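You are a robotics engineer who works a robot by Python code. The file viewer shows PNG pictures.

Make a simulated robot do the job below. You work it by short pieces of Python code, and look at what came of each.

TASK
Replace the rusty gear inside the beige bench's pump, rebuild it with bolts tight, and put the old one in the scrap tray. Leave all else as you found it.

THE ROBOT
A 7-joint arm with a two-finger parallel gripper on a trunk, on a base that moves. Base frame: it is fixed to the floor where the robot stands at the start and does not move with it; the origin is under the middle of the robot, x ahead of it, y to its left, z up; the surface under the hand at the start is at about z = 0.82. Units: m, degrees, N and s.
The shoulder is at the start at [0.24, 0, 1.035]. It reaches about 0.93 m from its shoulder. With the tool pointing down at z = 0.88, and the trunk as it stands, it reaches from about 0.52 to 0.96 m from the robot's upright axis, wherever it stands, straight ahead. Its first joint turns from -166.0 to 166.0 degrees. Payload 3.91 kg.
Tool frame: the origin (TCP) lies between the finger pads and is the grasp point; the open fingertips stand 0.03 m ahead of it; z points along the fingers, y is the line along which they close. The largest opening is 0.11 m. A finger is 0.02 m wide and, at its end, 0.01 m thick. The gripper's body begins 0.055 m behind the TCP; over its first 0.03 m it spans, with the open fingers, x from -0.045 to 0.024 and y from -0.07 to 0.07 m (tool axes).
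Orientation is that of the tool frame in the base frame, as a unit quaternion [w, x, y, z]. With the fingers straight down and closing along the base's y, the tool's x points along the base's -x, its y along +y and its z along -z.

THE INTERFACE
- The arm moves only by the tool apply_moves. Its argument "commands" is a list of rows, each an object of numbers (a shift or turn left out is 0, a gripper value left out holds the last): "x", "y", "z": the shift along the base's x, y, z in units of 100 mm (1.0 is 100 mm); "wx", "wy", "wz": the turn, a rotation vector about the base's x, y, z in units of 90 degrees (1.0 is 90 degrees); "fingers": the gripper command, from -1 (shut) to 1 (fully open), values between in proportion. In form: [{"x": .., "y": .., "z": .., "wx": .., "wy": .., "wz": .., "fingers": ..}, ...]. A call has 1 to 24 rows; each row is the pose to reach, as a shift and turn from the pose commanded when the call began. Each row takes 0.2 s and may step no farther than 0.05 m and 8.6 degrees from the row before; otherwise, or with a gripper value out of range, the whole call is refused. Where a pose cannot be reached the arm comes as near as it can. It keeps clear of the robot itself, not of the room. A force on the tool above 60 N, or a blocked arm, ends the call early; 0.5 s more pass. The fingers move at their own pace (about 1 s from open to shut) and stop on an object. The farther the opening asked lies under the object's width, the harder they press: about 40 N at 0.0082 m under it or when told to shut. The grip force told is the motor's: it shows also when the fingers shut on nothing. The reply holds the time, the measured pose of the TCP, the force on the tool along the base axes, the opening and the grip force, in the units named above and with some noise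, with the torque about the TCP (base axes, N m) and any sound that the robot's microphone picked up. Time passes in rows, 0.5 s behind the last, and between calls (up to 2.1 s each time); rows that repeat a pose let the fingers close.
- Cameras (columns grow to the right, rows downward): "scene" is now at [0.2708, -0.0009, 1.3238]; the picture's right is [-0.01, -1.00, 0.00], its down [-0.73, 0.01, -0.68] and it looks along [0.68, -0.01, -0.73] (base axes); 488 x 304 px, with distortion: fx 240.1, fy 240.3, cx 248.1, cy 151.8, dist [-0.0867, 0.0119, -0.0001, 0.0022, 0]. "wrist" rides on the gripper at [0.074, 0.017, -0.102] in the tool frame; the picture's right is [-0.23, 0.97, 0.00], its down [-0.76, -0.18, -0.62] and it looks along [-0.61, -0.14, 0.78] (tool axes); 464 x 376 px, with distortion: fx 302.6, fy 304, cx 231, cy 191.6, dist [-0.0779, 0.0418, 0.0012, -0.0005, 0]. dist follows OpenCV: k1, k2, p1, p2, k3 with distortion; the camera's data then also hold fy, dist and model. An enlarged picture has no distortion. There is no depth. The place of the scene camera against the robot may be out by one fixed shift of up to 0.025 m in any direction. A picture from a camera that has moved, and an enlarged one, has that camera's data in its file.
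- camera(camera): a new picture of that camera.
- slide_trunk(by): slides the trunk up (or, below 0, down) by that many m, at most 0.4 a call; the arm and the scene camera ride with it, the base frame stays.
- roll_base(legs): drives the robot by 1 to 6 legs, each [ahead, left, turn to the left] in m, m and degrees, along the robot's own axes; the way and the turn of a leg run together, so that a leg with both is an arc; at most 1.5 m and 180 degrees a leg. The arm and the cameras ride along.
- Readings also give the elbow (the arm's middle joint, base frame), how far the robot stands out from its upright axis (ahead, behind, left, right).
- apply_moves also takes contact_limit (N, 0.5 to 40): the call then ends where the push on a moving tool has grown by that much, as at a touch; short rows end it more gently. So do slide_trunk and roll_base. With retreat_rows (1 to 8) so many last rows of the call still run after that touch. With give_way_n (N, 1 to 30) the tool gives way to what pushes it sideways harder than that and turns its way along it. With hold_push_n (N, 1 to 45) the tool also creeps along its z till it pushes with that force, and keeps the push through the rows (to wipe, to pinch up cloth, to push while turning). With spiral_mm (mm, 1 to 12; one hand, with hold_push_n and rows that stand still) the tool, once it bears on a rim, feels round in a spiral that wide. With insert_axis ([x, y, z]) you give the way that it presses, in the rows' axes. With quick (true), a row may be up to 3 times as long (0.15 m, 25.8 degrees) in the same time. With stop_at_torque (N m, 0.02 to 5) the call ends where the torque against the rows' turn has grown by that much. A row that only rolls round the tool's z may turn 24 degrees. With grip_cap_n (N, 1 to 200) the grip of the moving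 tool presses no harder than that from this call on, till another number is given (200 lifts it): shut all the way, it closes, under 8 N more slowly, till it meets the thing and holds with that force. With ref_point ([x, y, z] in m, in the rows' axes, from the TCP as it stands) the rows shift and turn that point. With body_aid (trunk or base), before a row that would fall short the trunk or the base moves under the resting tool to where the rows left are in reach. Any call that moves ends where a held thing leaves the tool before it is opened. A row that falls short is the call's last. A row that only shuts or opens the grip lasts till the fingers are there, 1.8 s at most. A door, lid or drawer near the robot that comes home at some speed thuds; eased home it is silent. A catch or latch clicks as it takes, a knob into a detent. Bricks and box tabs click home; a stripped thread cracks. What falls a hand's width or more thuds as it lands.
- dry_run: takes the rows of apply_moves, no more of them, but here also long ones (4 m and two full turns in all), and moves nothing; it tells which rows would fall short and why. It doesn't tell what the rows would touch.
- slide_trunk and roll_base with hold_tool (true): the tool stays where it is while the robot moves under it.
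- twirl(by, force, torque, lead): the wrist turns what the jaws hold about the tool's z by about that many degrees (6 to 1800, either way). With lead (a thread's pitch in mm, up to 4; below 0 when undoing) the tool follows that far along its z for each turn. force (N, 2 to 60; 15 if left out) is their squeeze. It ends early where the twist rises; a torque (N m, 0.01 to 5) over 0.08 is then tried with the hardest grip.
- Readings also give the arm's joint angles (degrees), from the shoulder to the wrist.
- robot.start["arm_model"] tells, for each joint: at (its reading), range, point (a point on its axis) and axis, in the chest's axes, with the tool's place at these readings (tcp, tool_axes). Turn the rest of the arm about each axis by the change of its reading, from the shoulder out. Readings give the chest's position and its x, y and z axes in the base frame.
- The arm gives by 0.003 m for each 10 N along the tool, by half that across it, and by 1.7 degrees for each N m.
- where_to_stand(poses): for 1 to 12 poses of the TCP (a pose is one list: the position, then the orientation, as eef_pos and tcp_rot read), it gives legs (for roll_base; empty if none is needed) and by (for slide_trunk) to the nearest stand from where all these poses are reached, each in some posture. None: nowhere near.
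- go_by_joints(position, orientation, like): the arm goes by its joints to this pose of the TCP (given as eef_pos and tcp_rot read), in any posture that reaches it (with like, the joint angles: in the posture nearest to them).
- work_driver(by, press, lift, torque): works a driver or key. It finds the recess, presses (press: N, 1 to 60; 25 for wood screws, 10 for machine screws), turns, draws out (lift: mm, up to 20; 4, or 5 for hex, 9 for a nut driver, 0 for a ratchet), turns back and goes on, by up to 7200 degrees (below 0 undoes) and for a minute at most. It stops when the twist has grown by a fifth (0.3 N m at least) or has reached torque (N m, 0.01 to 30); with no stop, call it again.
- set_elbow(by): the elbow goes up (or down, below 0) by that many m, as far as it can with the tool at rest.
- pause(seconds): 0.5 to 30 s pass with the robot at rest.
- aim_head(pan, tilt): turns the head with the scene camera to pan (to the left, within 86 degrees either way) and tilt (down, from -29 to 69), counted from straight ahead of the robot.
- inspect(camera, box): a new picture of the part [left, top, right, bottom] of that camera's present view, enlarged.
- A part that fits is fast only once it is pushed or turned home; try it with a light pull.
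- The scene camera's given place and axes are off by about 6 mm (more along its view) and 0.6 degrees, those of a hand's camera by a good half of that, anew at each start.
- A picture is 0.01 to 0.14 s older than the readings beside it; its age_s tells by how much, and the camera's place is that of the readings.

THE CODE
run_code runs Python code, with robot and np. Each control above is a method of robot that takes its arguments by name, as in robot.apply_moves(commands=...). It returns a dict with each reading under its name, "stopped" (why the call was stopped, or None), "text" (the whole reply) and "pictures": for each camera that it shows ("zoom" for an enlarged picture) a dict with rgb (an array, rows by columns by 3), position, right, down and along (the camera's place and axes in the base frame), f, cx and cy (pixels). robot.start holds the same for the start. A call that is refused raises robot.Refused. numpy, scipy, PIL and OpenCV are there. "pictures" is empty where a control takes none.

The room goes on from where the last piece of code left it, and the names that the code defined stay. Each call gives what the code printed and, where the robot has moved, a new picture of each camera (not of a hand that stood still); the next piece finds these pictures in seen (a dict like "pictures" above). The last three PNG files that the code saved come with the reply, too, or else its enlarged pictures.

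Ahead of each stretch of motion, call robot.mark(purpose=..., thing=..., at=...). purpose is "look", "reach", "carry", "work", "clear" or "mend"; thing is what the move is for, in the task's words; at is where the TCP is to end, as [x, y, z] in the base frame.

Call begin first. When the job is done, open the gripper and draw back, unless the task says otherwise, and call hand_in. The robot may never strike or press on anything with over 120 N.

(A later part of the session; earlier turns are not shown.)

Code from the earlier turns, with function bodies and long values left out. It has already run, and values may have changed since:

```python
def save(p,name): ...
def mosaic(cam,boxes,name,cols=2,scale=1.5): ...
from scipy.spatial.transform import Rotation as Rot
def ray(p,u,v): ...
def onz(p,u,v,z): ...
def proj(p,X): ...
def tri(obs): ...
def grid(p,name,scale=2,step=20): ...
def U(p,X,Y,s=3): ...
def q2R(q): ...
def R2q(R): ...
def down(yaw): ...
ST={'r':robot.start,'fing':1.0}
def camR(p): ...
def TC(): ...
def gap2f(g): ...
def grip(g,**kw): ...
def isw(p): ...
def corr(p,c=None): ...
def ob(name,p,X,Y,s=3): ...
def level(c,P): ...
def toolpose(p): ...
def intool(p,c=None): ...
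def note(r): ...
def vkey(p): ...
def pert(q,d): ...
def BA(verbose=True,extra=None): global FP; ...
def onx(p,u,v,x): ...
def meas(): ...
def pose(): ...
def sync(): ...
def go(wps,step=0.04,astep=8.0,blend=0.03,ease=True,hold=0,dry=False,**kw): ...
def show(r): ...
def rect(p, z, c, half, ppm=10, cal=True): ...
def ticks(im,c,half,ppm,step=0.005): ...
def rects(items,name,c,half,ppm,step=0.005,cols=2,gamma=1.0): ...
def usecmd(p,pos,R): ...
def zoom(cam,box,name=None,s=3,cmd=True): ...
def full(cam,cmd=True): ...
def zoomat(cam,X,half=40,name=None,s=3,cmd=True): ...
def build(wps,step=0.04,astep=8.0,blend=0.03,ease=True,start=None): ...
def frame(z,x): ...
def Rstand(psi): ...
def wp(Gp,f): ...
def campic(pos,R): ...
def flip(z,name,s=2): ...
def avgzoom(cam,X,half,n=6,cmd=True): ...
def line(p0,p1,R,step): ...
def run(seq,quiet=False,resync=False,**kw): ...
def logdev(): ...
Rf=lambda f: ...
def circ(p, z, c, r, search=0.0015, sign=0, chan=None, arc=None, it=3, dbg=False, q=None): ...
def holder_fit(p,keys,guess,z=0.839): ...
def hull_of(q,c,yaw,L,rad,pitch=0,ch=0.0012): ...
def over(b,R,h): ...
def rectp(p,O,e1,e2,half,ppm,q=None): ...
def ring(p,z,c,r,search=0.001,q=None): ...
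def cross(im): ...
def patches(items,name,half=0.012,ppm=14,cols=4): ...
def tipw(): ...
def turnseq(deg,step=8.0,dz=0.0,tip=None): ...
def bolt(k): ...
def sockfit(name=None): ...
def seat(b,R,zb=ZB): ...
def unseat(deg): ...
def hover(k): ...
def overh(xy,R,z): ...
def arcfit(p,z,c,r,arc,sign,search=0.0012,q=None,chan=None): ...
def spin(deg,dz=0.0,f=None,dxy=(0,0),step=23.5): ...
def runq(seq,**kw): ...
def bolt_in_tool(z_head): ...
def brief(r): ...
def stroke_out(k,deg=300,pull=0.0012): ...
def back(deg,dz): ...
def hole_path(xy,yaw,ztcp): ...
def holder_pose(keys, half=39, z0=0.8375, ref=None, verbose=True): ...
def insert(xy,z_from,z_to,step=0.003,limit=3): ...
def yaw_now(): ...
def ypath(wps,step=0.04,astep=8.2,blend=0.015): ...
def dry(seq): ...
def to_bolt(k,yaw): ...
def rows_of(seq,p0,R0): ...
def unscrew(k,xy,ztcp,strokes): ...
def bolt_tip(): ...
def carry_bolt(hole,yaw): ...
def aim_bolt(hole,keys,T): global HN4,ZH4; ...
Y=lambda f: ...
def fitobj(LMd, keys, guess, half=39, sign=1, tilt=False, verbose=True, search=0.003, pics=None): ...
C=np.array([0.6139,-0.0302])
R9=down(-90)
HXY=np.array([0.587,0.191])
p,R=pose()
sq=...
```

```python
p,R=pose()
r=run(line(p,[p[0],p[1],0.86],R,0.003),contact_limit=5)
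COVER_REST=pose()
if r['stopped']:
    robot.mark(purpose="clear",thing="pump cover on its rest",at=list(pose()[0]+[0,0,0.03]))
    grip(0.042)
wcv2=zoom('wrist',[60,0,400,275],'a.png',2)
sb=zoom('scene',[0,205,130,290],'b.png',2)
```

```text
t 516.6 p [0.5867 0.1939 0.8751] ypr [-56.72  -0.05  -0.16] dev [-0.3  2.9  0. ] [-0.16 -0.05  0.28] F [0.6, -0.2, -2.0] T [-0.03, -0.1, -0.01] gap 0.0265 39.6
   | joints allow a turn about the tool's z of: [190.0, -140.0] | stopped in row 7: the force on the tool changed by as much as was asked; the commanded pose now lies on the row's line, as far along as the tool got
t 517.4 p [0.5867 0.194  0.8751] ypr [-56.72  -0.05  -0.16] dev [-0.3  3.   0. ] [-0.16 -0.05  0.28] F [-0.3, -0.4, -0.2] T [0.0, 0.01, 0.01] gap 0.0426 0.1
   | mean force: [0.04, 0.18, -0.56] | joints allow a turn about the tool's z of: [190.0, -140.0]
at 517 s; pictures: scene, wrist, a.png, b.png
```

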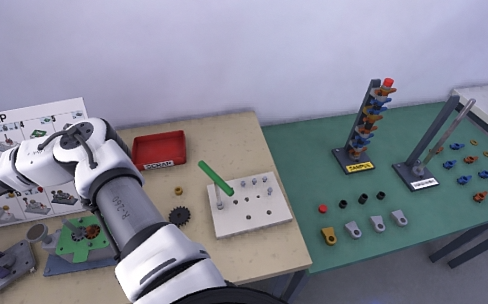

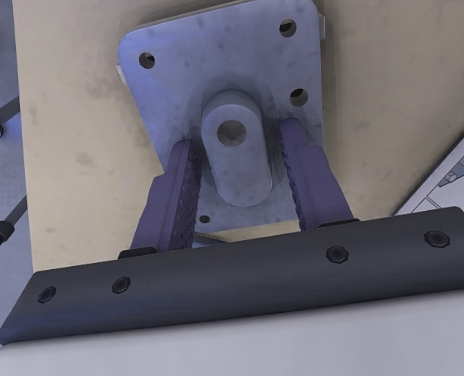

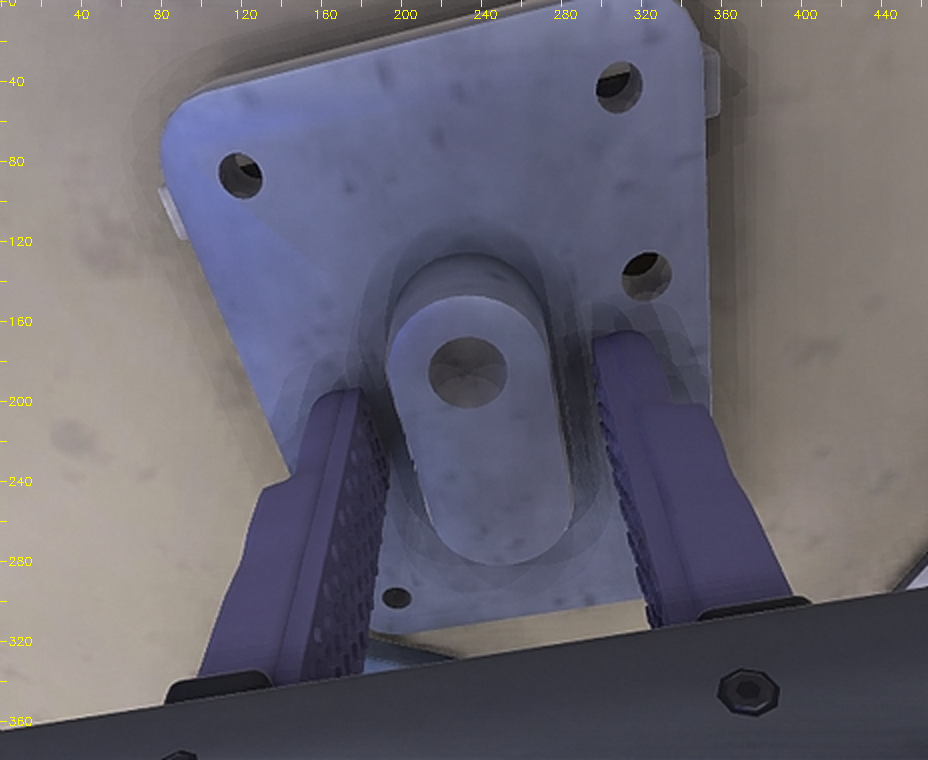

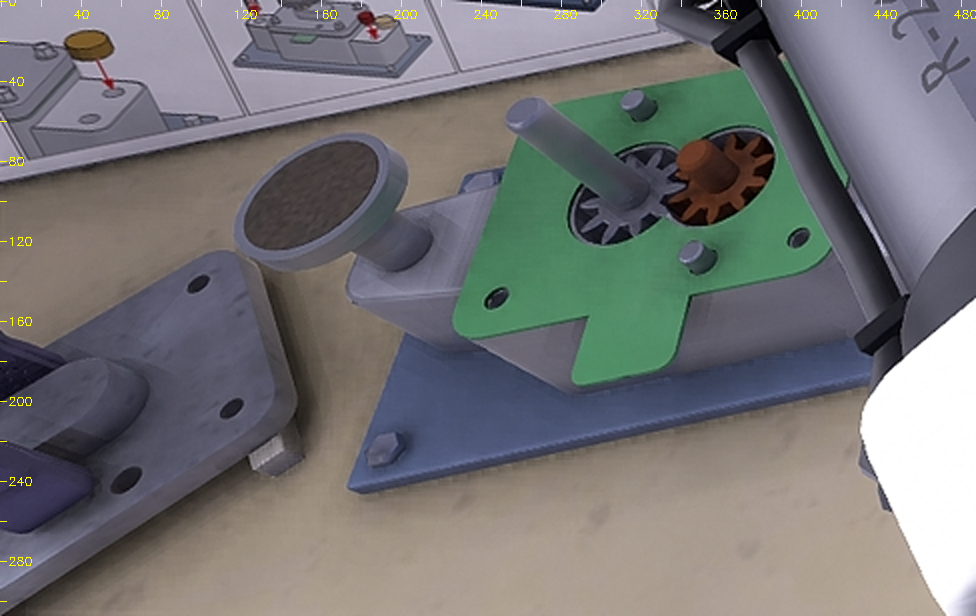

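```python
mosaic("scene",[[260,110,370,180],[370,90,488,170],[290,180,400,260],[390,160,488,250]],'a.png')
```

```text
at 517 s; pictures: a.png
```

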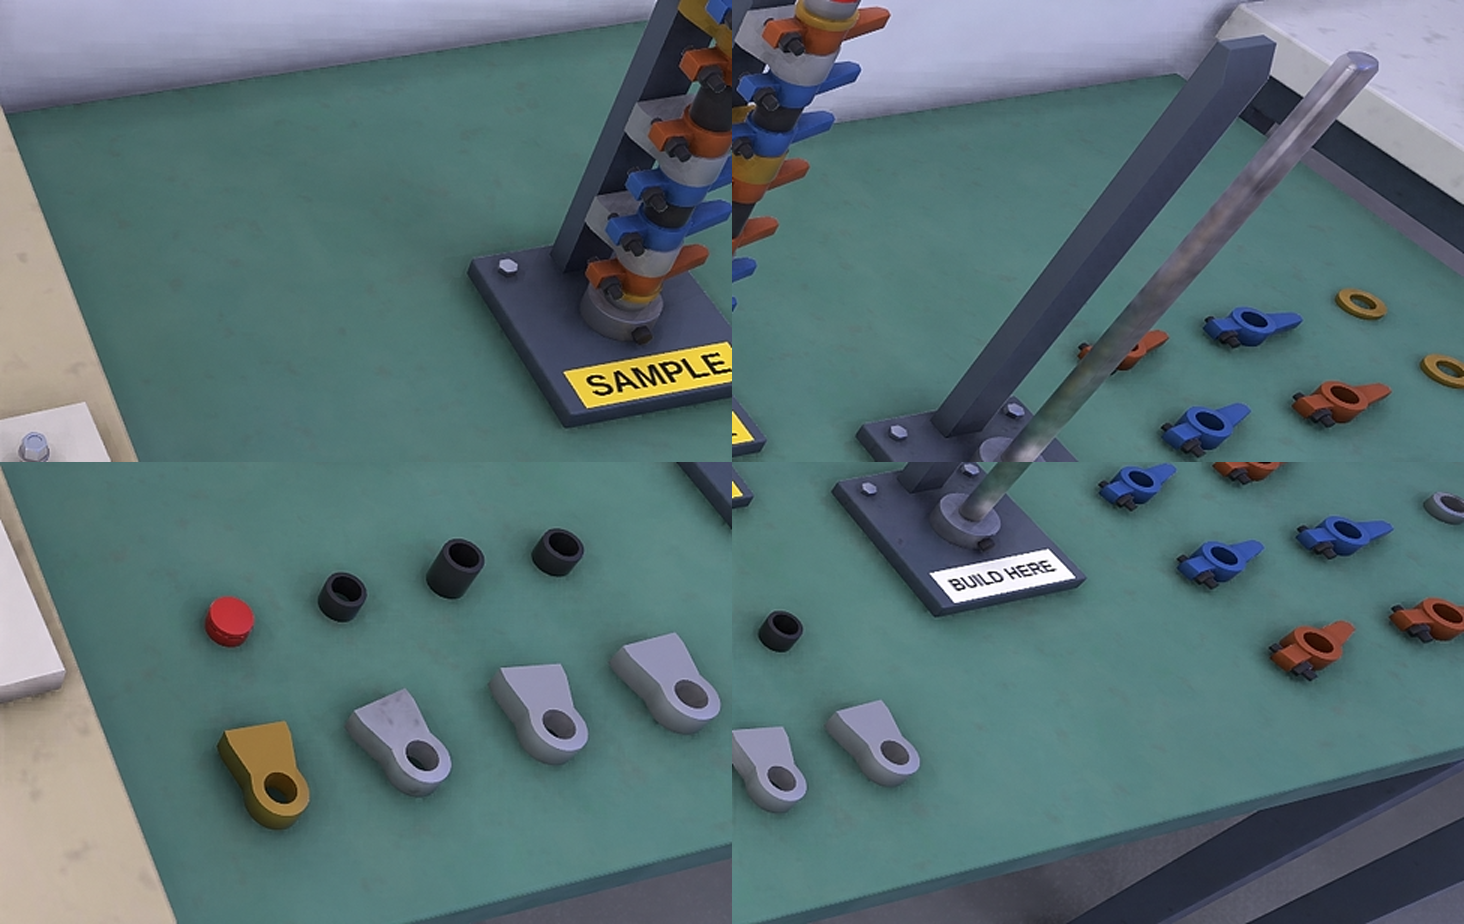

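```python
ID=C+[0,-0.015]
robot.mark(purpose="reach",thing="rusty gear in the pump",at=[*ID,0.925])
p,R=pose()
sq=ypath([(p+[0,0,0.04],None,None),([0.592,0.16,0.99],-58,0.024),([0.612,-0.03,1.005],-60,None),([*ID,0.99],-60,None),([*ID,0.965],-60,None)],step=0.04,blend=0.012)
if dry(sq): r=run(sq); logdev()
wi=zoom('wrist',[140,20,340,182],'a.png',3)
si=zoomat('scene',[*C,0.90],40,'b.png',3)
```

```text
10 rows: every row is in reach
t 519.8 p [ 0.6146 -0.0439  0.964 ] ypr [-59.84  -0.17   0.3 ] dev [ 0.7  1.3 -1. ] [ 0.3  -0.17  0.16] F [-0.3, 0.2, -0.1] T [0.0, -0.01, 0.01] gap 0.0236 0.1
   | joints allow a turn about the tool's z of: [200.0, -150.0]
  mean dev n=10 [-0.2   1.92 -0.33] [-0.09 -0.04 -0.22]
at 520 s; pictures: scene, wrist, a.png, b.png
```

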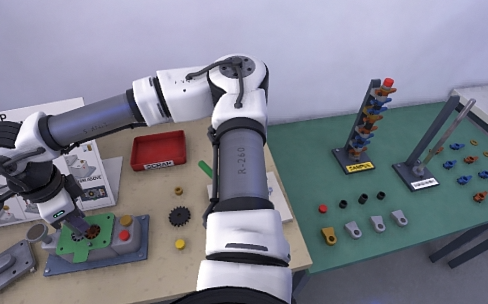

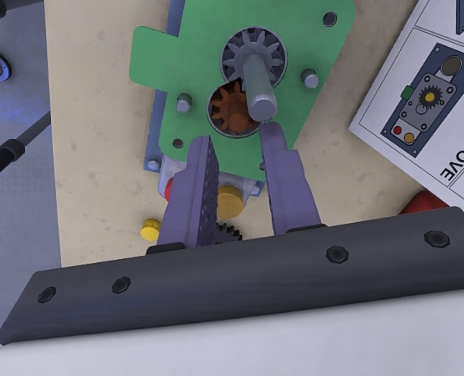

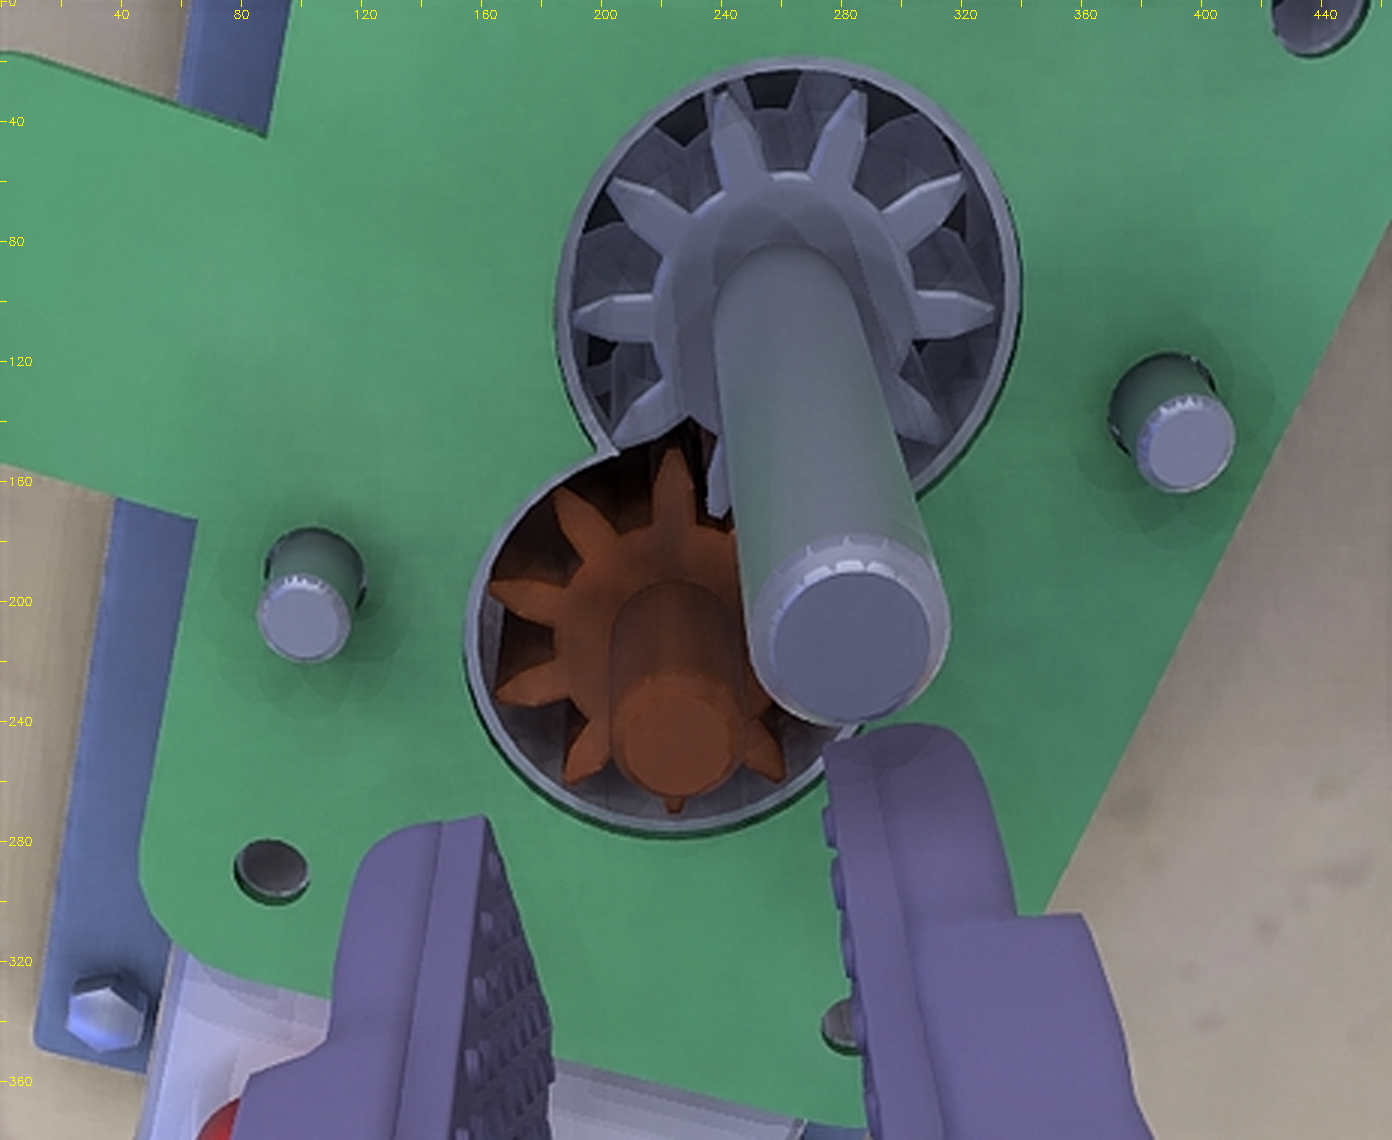

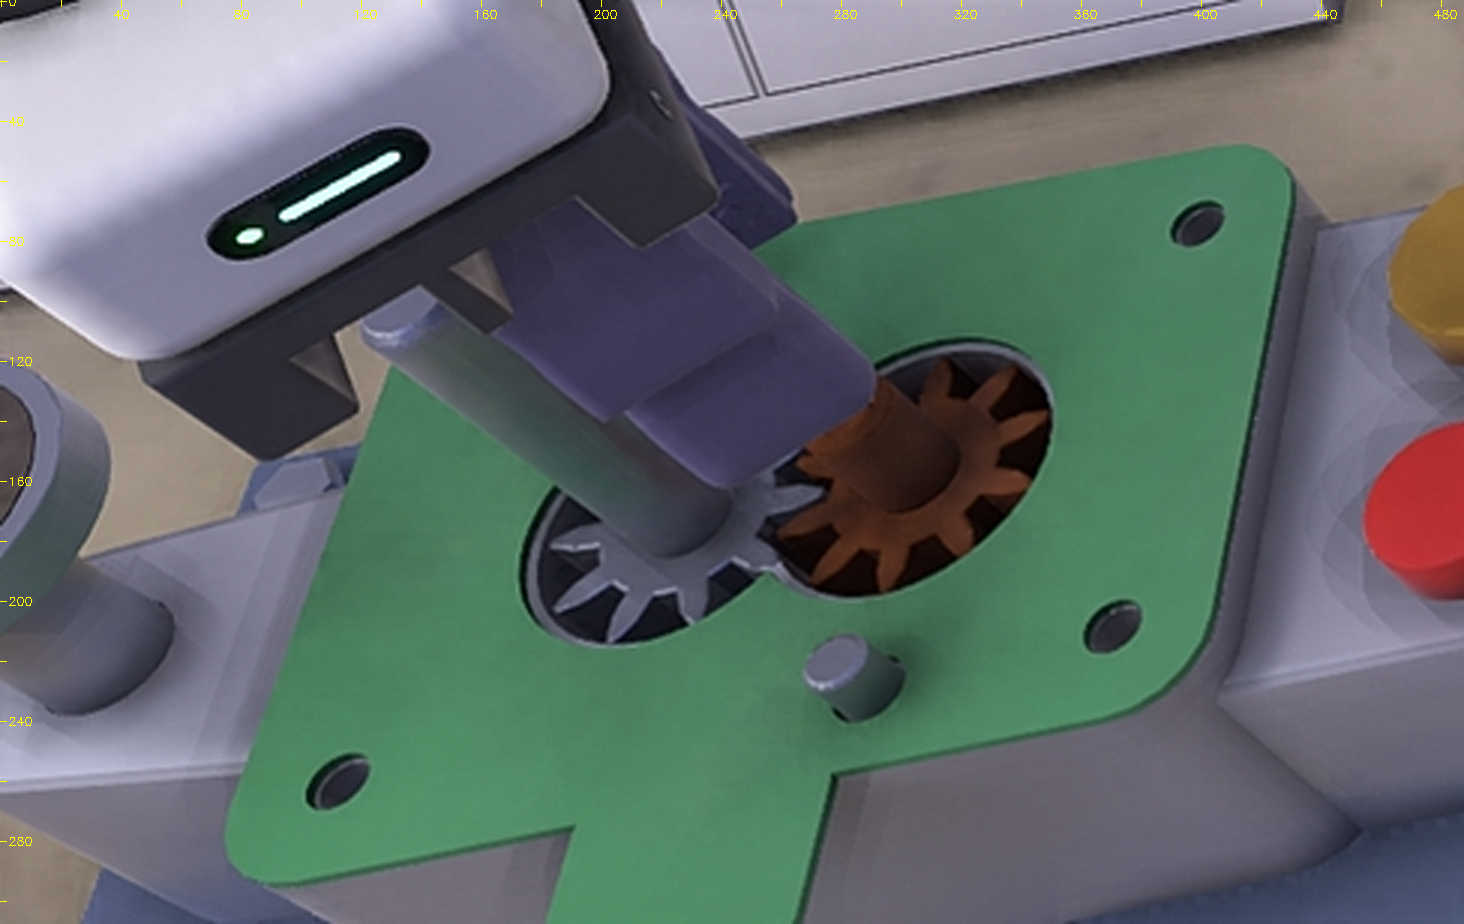

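```python
LG={'gFR':(-0.031,-0.049,0.891,0.0036,1,[-0.5,1,-0.5]),'gBL':(0.031,0.049,0.891,0.0036,1,[-0.5,1,-0.5]),'gFL':(-0.031,0.049,0.891,0.0036,1,[-0.5,1,-0.5]),'gBR':(0.031,-0.049,0.891,0.0036,1,[-0.5,1,-0.5])}
g=fitobj(LG,['gFR','gBL'],[*C,0,0.2])
zg=0.891+g[2]
rects([(wi,zg-0.0015),(wi,zg+0.017)],'a.png',g[:2],0.04,9,0.005,cols=2,gamma=0.7)
print('drive pocket',circ(wi,zg-0.001,g[:2]+[0,0.015],0.0187,arc=[(-20,200)],sign=1,search=0.0008))
print('idler pocket',circ(wi,zg-0.001,g[:2]+[0,-0.015],0.0187,arc=[(150,330)],sign=1,search=0.0008))
q=corr(wi)
for z in (0.904,0.906,0.908,0.91): print(z,onz(*U(q,679,748),z),onz(*U(q,303,622),z-0.006),onz(*U(q,1187,448),z-0.006))
print(onz(*U(q,852,647),0.955))
```

```text
gFR [-0.18 -0.31] 7.59 0.018
   gBL [0.42 0.08] 7.52 0.016
  fit [ 0.6139 -0.03    0.001   0.0525] rms 0.011
drive pocket (array([ 0.6138, -0.0143]), np.float64(0.018079496669153153), 4.8112076194544925e-05)
idler pocket (array([ 0.6137, -0.0449]), np.float64(0.018046964303613057), 3.7341669204441624e-05)
0.904 [ 0.6153 -0.0485  0.904 ] [ 0.5809 -0.0496  0.898 ] [ 0.6483 -0.0128  0.898 ]
0.906 [ 0.615  -0.0475  0.906 ] [ 0.581  -0.0487  0.9   ] [ 0.6476 -0.0123  0.9   ]
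0.908 [ 0.6146 -0.0466  0.908 ] [ 0.5811 -0.0478  0.902 ] [ 0.6469 -0.0118  0.902 ]
0.91 [ 0.6143 -0.0456  0.91  ] [ 0.5812 -0.0468  0.904 ] [ 0.6462 -0.0113  0.904 ]
[ 0.6147 -0.0153  0.955 ]
at 520 s; pictures: a.png
```

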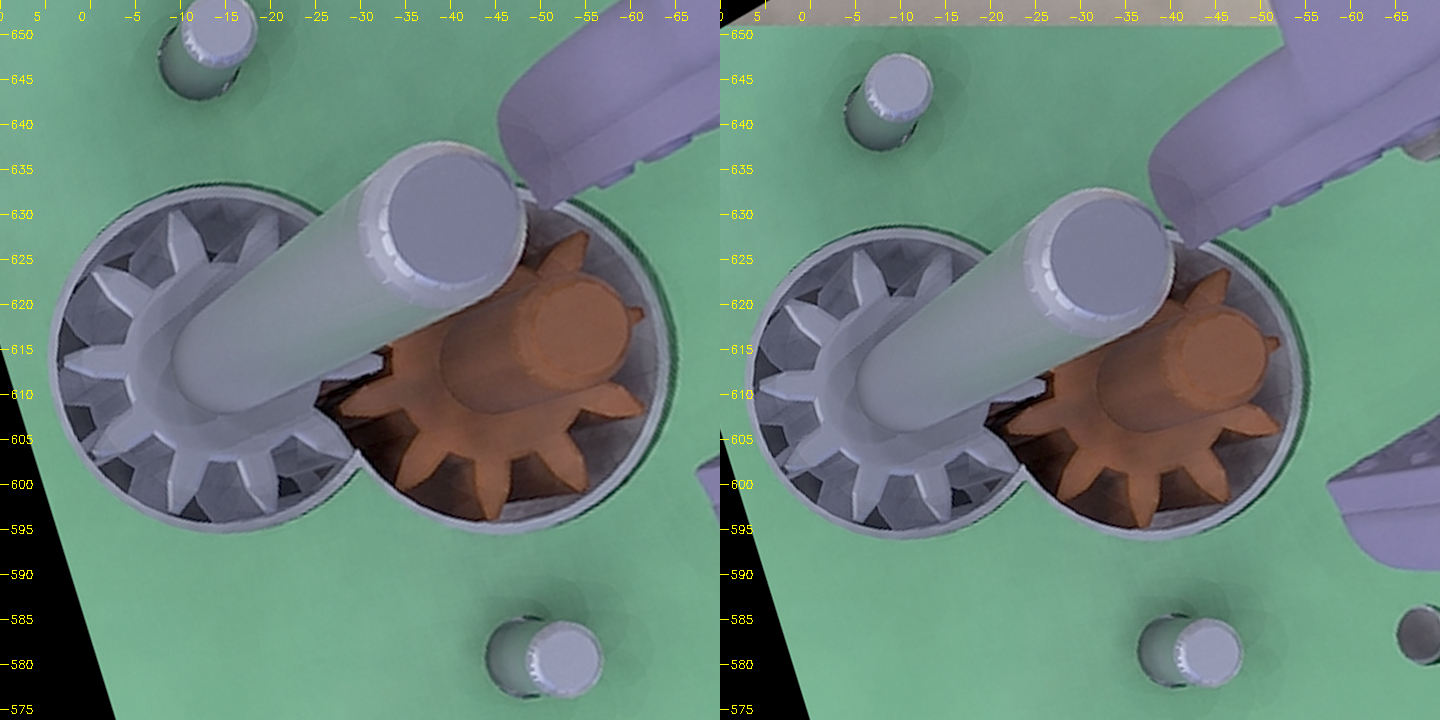

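```python
print(pose())
```

```text
(array([ 0.6139, -0.0452,  0.965 ]), Rotation.from_matrix(array([[-0.5  ,  0.866,  0.   ],
                            [ 0.866,  0.5  ,  0.   ],
                            [ 0.   ,  0.   , -1.   ]])))
at 520 s; pictures: none, as the robot has not moved
```

```python
w=full('wrist'); s=full('scene')
grid(w,'w.png',2); grid(s,'s.png',2)
```

```text
at 520 s; pictures: w.png, s.png
```

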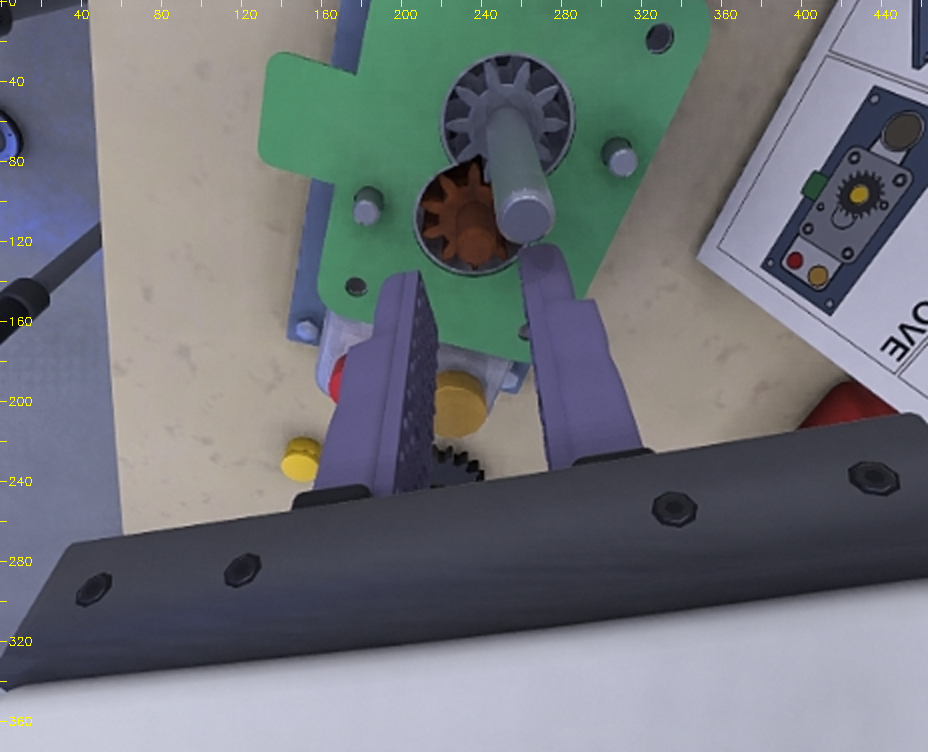

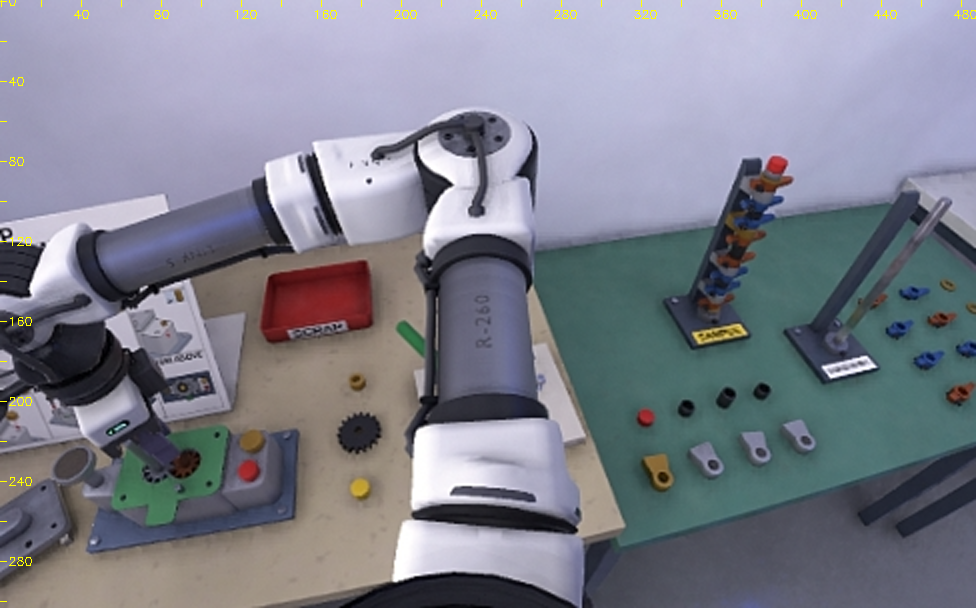

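```python
robot.mark(purpose="reach",thing="rusty gear",at=[0.6139,-0.0452,0.9235])
p,R=pose()
r=run(line(p,[0.6139,-0.0452,0.9235],R,0.005),contact_limit=4)
w=zoomat('wrist',[0.6139,-0.0452,0.90],70,'a.png',2)
```

```text
t 522.1 p [ 0.6138 -0.0438  0.9228] ypr [-59.84  -0.17   0.3 ] dev [-0.1  1.4 -0.7] [ 0.3  -0.17  0.16] F [-0.1, -0.5, -0.5] T [0.01, 0.01, -0.02] gap 0.0236 0.0
   | joints allow a turn about the tool's z of: [200.0, -150.0]
at 522 s; pictures: scene, wrist, a.png
```

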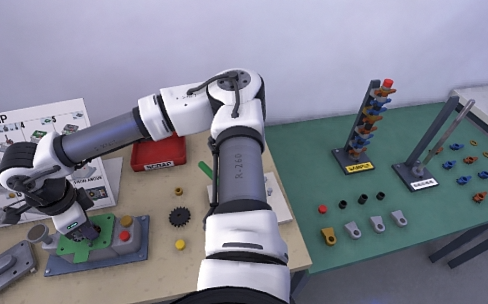

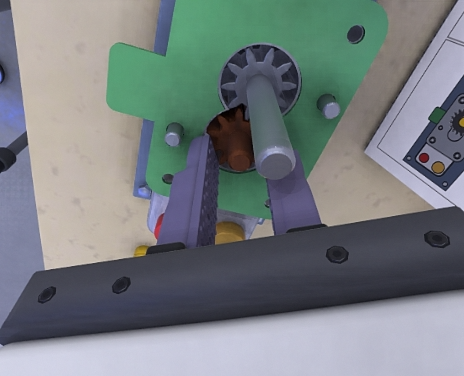

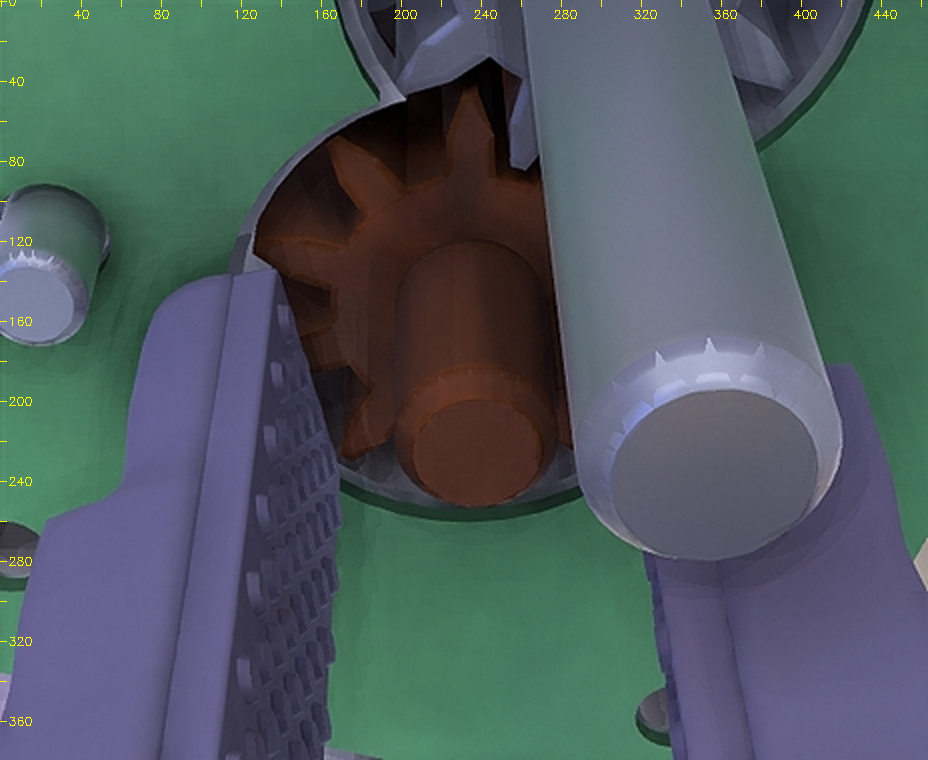

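```python
robot.mark(purpose="carry",thing="rusty gear to the scrap tray",at=[0.91,-0.17,0.88])
r=grip(0.0)
IDLER_POSE=pose()
w_id0=avgzoom('wrist',[0.6139,-0.0452,0.895],55,n=3)
print(r['finger_gap'])
if r['finger_gap']>0.008:
    p,R=pose()
    r=run(line(p,p+[0,0,0.03],R,0.005),contact_limit=8)
    w_id1=zoomat('wrist',pose()[0]+[0,0,-0.04],80,'a.png',2)
```

```text
t 522.9 p [ 0.6139 -0.0437  0.9228] ypr [-59.84  -0.17   0.3 ] dev [ 0.   1.5 -0.7] [ 0.3  -0.17  0.16] F [0.5, 0.5, 0.0] T [-0.03, -0.01, -0.02] gap 0.0114 40.1
   | mean force: [0.11, -0.04, 0.01] | joints allow a turn about the tool's z of: [200.0, -150.0]
0.0114
t 524.8 p [ 0.6141 -0.0435  0.9533] ypr [-59.84  -0.17   0.3 ] dev [ 0.2  1.7 -0.2] [ 0.3  -0.17  0.16] F [0.3, 0.4, -1.3] T [-0.01, -0.02, -0.01] gap 0.0113 40.1
   | joints allow a turn about the tool's z of: [200.0, -150.0]
at 525 s; pictures: scene, wrist, a.png
```

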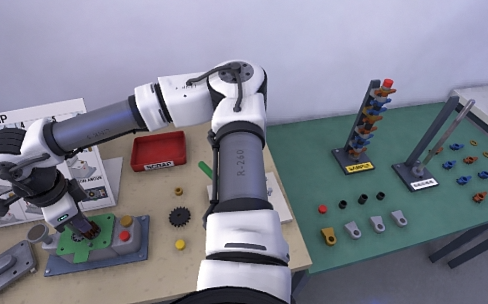

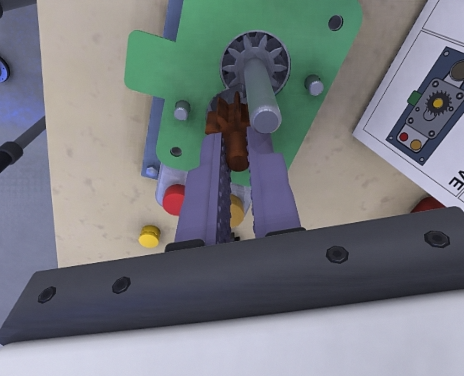

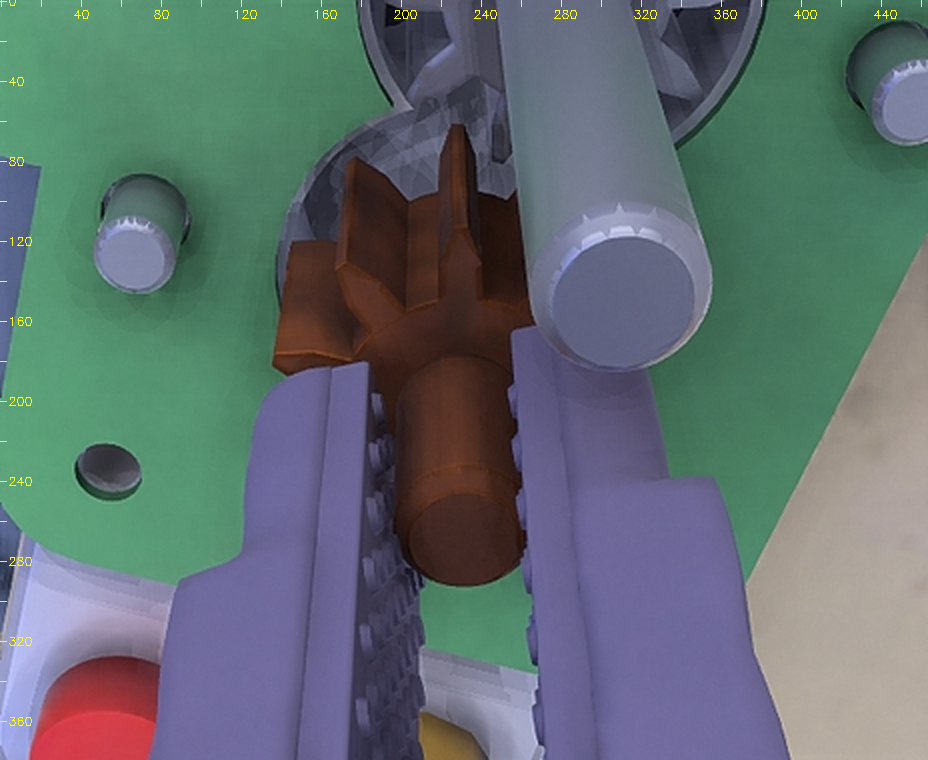

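```python
p,R=pose()
s=zoom('scene',[115,115,205,180],'s.png',2)
r=run(line(p,p+[0,0,0.025],R,0.0125),contact_limit=8)
g=zoomat('scene',pose()[0]+[0,0,-0.05],30,'b.png',2)
w_id2=zoomat('wrist',pose()[0]+[0,0,-0.06],80,'a.png',2)
```

```text
t 526.3 p [ 0.6135 -0.0425  0.9788] ypr [-59.84  -0.23   0.4 ] dev [-0.4  2.7  0.3] [ 0.4  -0.23  0.16] F [0.7, -1.0, -0.9] T [0.04, -0.02, 0.01] gap 0.0113 39.8
   | joints allow a turn about the tool's z of: [200.0, -150.0]
at 526 s; pictures: scene, wrist, s.png, b.png, a.png
```

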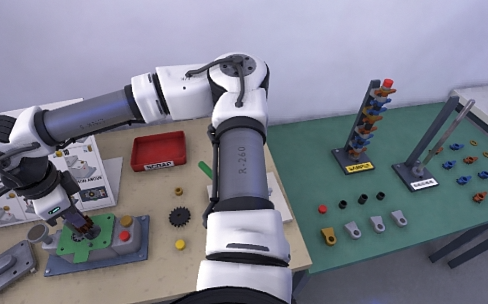

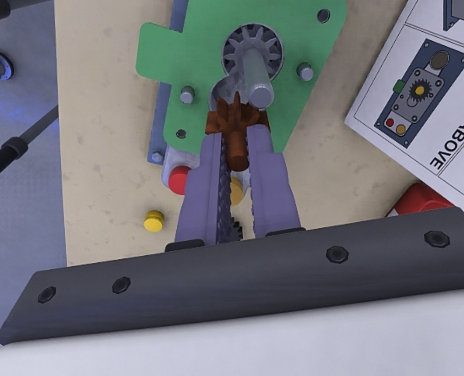

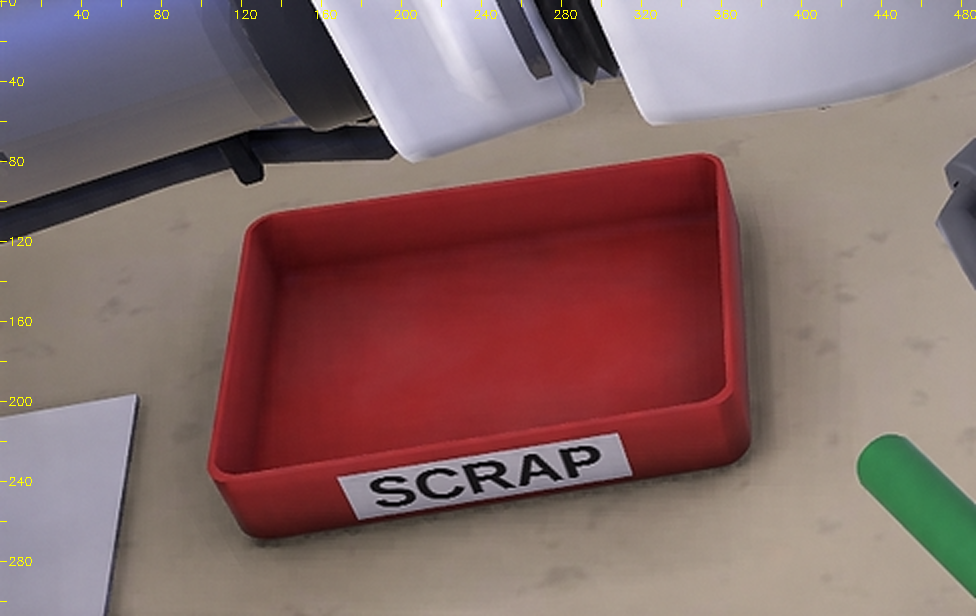

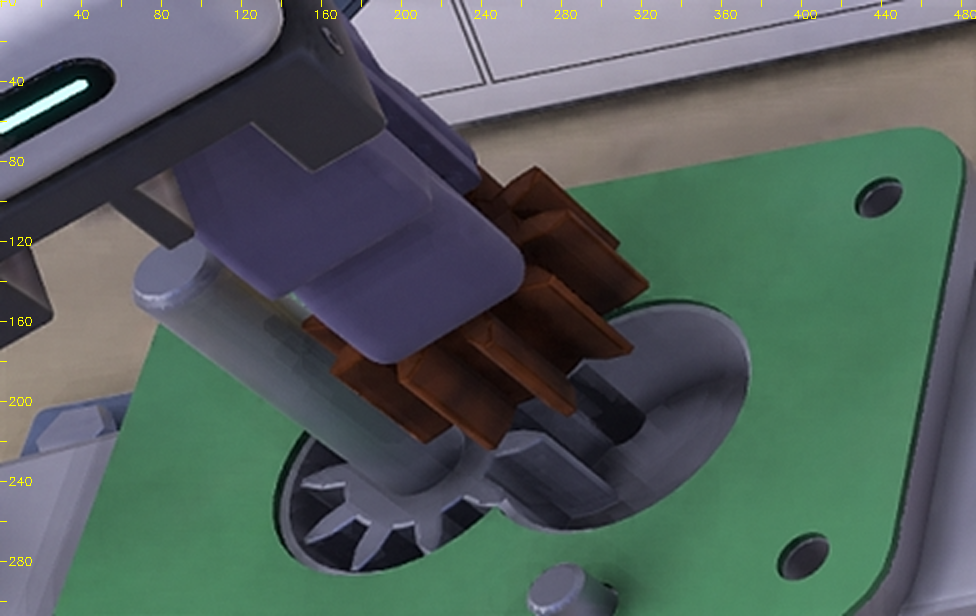

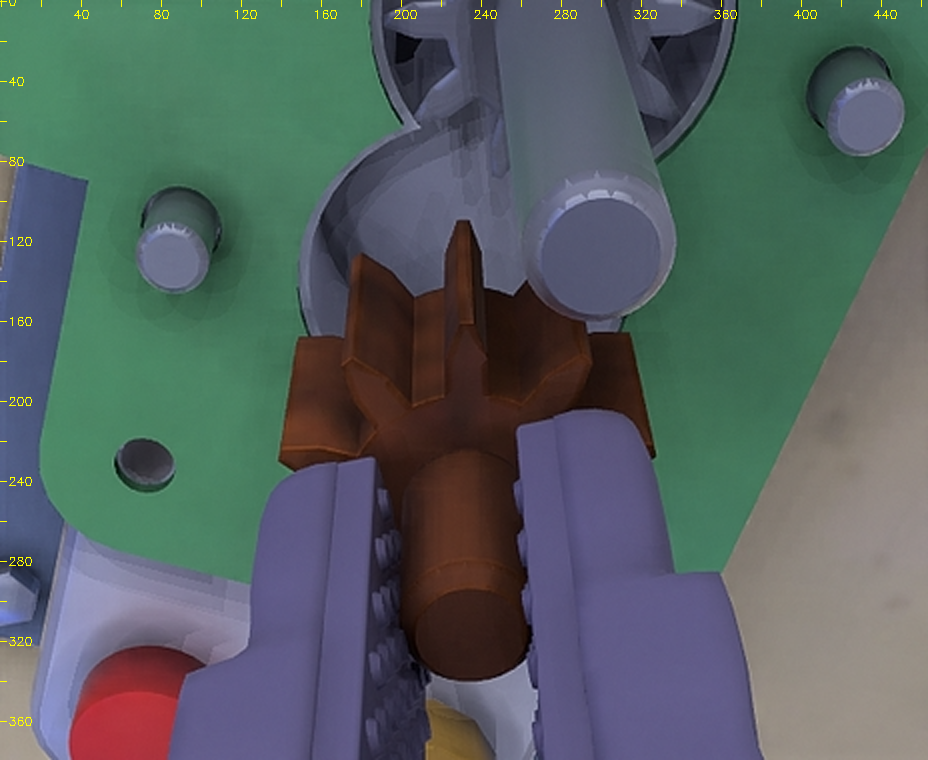

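```python
q=corr(s)
for zt in (0.844,0.849):
    print(zt,[onz(*U(q,X,Y,2),zt).round(4) for X,Y in [(250,220),(720,152),(735,400),(210,472)]])
print([onz(*U(q,X,Y,2),0.819).round(4) for X,Y in [(245,538),(750,460)]])
print('sheet base corner',onz(*U(q,137,397,2),0.822))
# gear body extents
qg=corr(g)
Rt=Rot.from_euler('x',25,degrees=True)*down(45)
wps=[([0.618,-0.07,1.005],down(-57),None),([0.72,-0.19,1.04],Rot.from_euler('x',8,degrees=True)*down(-10),None),([0.91,-0.20,1.03],Rt,None)]
go(wps,dry=True)
print(ST['r']['joint angles'])
# what would the camera see from there
def camview(pos,R):
    f=full('wrist'); usecmd(f,np.array(pos),R); return f
f=camview(wps[-1][0],Rt)
for X in [(0.95,0.0,0.83),(0.95,0.2,0.83),(0.95,0.4,0.83),(1.05,0.45,0.83),(0.88,0.45,0.83),(1.05,0.0,0.83)]:
    print(X,proj(f,X).round(0))
```

```text
0.844 [array([ 0.9718, -0.0925,  0.844 ]), array([ 0.9737, -0.2618,  0.844 ]), array([ 0.8453, -0.2627,  0.844 ]), array([ 0.8493, -0.0926,  0.844 ])]
0.849 [array([ 0.966 , -0.0948,  0.849 ]), array([ 0.9679, -0.2626,  0.849 ]), array([ 0.8406, -0.2634,  0.849 ]), array([ 0.8445, -0.0948,  0.849 ])]
[array([ 0.8404, -0.0961,  0.819 ]), array([ 0.8395, -0.2629,  0.819 ])]
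sheet base corner [ 0.9115 -0.0534  0.822 ]
15 rows: would fall short: row 14, 15 (row 14: joint 7 at its end (1 is at the shoulder); short by 0.009 m and 3.0 degrees; another posture of the arm reaches the last pose; with body_aid the robot looks for a place from which the rows are in reach)
[17.5, 99.6, -88.8, 117.5, -81.2, 86.5, -20.3]
(0.95, 0.0, 0.83) [279. 111.]
(0.95, 0.2, 0.83) [357. 144.]
(0.95, 0.4, 0.83) [403. 164.]
(1.05, 0.45, 0.83) [378. 197.]
(0.88, 0.45, 0.83) [438. 145.]
(1.05, 0.0, 0.83) [238. 166.]
at 526 s; pictures: scene, wrist
```

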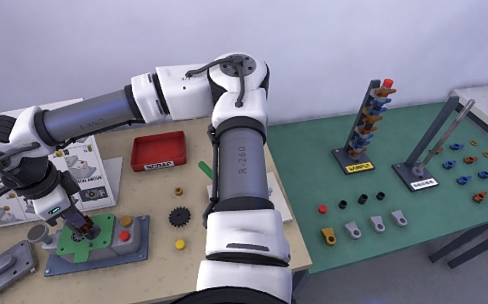

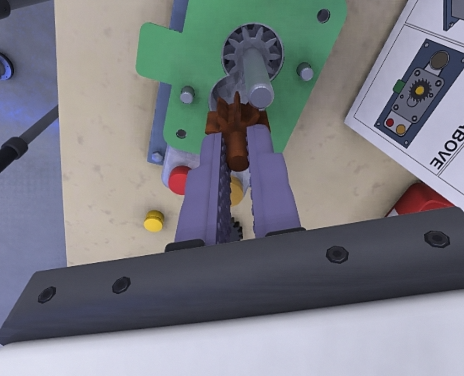

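```python
for yaw,tilt,P_ in [(25,25,[0.91,-0.20,1.0]),(10,30,[0.92,-0.20,1.0]),(25,30,[0.92,-0.20,0.98]),(0,35,[0.93,-0.20,0.98])]:
    Rt=Rot.from_euler('x',tilt,degrees=True)*down(yaw)
    wps=[([0.618,-0.07,1.005],down(-57),None),([0.72,-0.19,1.03],Rot.from_euler('x',tilt*0.35,degrees=True)*down(-57+(yaw+57)*0.45),None),(P_,Rt,None),([0.905,-0.195,0.895],Rt,None)]
    print(yaw,tilt); go(wps,dry=True)
    f=camview(P_,Rt); print(f['position'].round(3),[tuple(proj(f,X).round(0).astype(int).tolist()) for X in [(0.95,0.0,0.83),(0.95,0.2,0.83),(0.95,0.4,0.83),(1.05,0.45,0.83),(0.88,0.45,0.83),(1.05,0.0,0.83)]])
```

```text
25 25
15 rows: every row is in reach
[ 0.836 -0.258  1.086] [(316, 102), (416, 105), (481, 108), (459, 153), (525, 70), (289, 170)]
10 30
14 rows: every row is in reach
[ 0.845 -0.248  1.09 ] [(311, 68), (420, 41), (497, 22), (483, 78), (544, -39), (304, 145)]
25 30
15 rows: every row is in reach
[ 0.846 -0.265  1.06 ] [(312, 94), (406, 95), (464, 95), (443, 140), (504, 57), (284, 167)]
0 35
14 rows: every row is in reach
[ 0.856 -0.245  1.073] [(308, 48), (416, -2), (495, -42), (489, 23), (541, -125), (314, 131)]
at 526 s; pictures: scene, wrist
```

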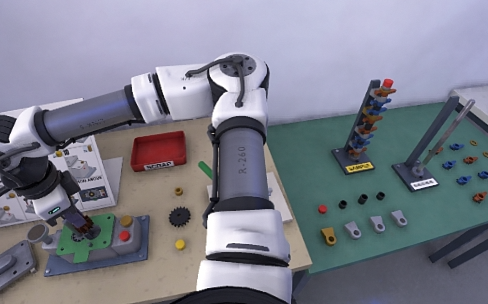

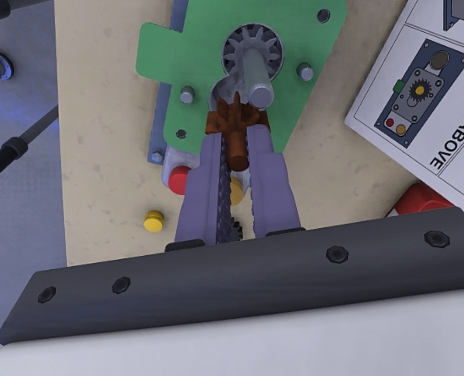

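```python
yaw,tilt=28,35
Rt=Rot.from_euler('x',tilt,degrees=True)*down(yaw)
P_=[0.92,-0.215,0.975]
wps=[([0.618,-0.07,1.005],down(-57),None),([0.73,-0.20,1.03],Rot.from_euler('x',tilt*0.35,degrees=True)*down(-57+(yaw+57)*0.45),None),(P_,Rt,None)]
sq=build(wps,0.04,8.0,0.03)
if dry(sq):
    r=run(sq); print(r['joint angles'])
    w=full('wrist'); grid(w,'w.png',2)
```

```text
14 rows: every row is in reach
t 529.7 p [ 0.9197 -0.2138  0.9753] ypr [28.01  0.1  35.01] dev [-0.3  1.2  0.3] [0.01 0.07 0.07] F [0.3, 0.4, -1.5] T [-0.05, -0.02, 0.01] gap 0.0113 40.0
   | joints allow a turn about the tool's z of: [340.0, 0.0]
[30.4, 72.2, -61.3, 70.2, -88.3, 89.6, -172.5]
at 530 s; pictures: scene, wrist, w.png
```

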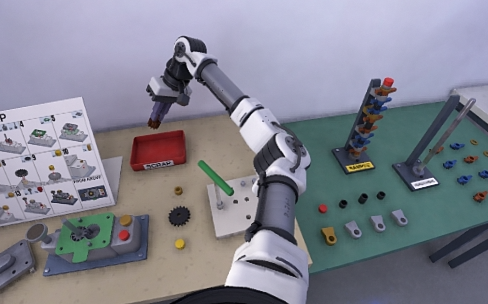

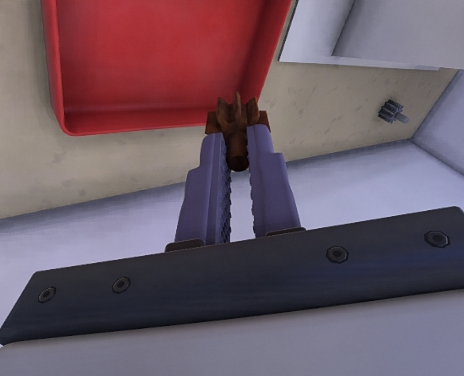

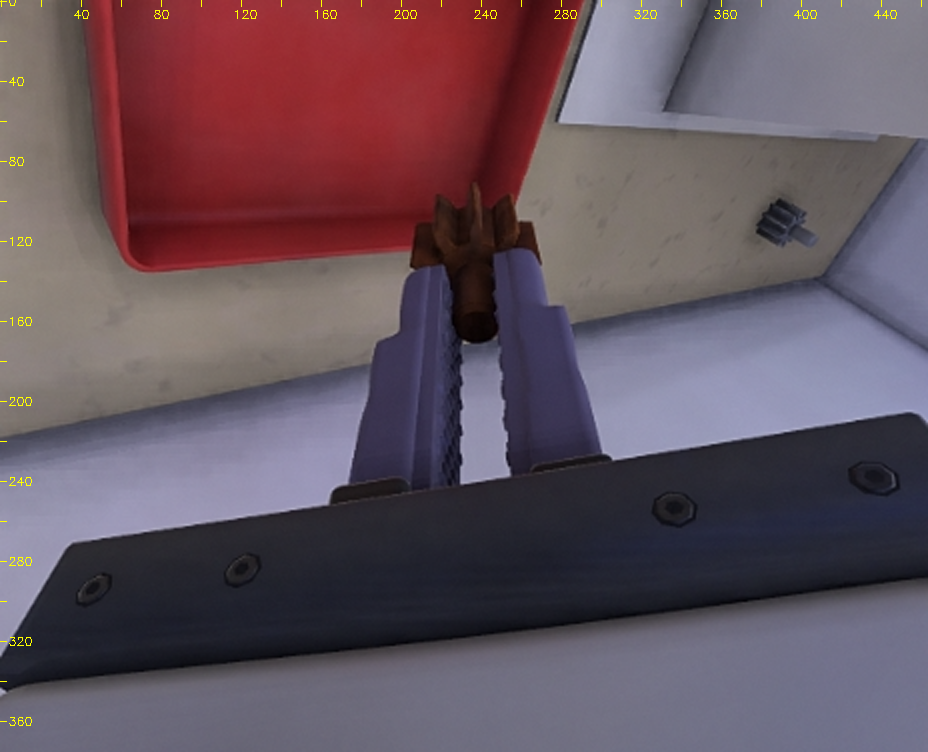

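```python
wN1=zoom('wrist',[354,81,431,143],'a.png',2)
wN1b=zoom('wrist',[264,0,464,162],'b.png',2)
g=zoomat('scene',pose()[0]+Rt.apply([0,0,0.04]),30,'s.png',2)
print(onz(corr(w),390,110,0.83))
```

```text
[0.9772 0.248  0.83  ]
at 530 s; pictures: a.png, b.png, s.png
```

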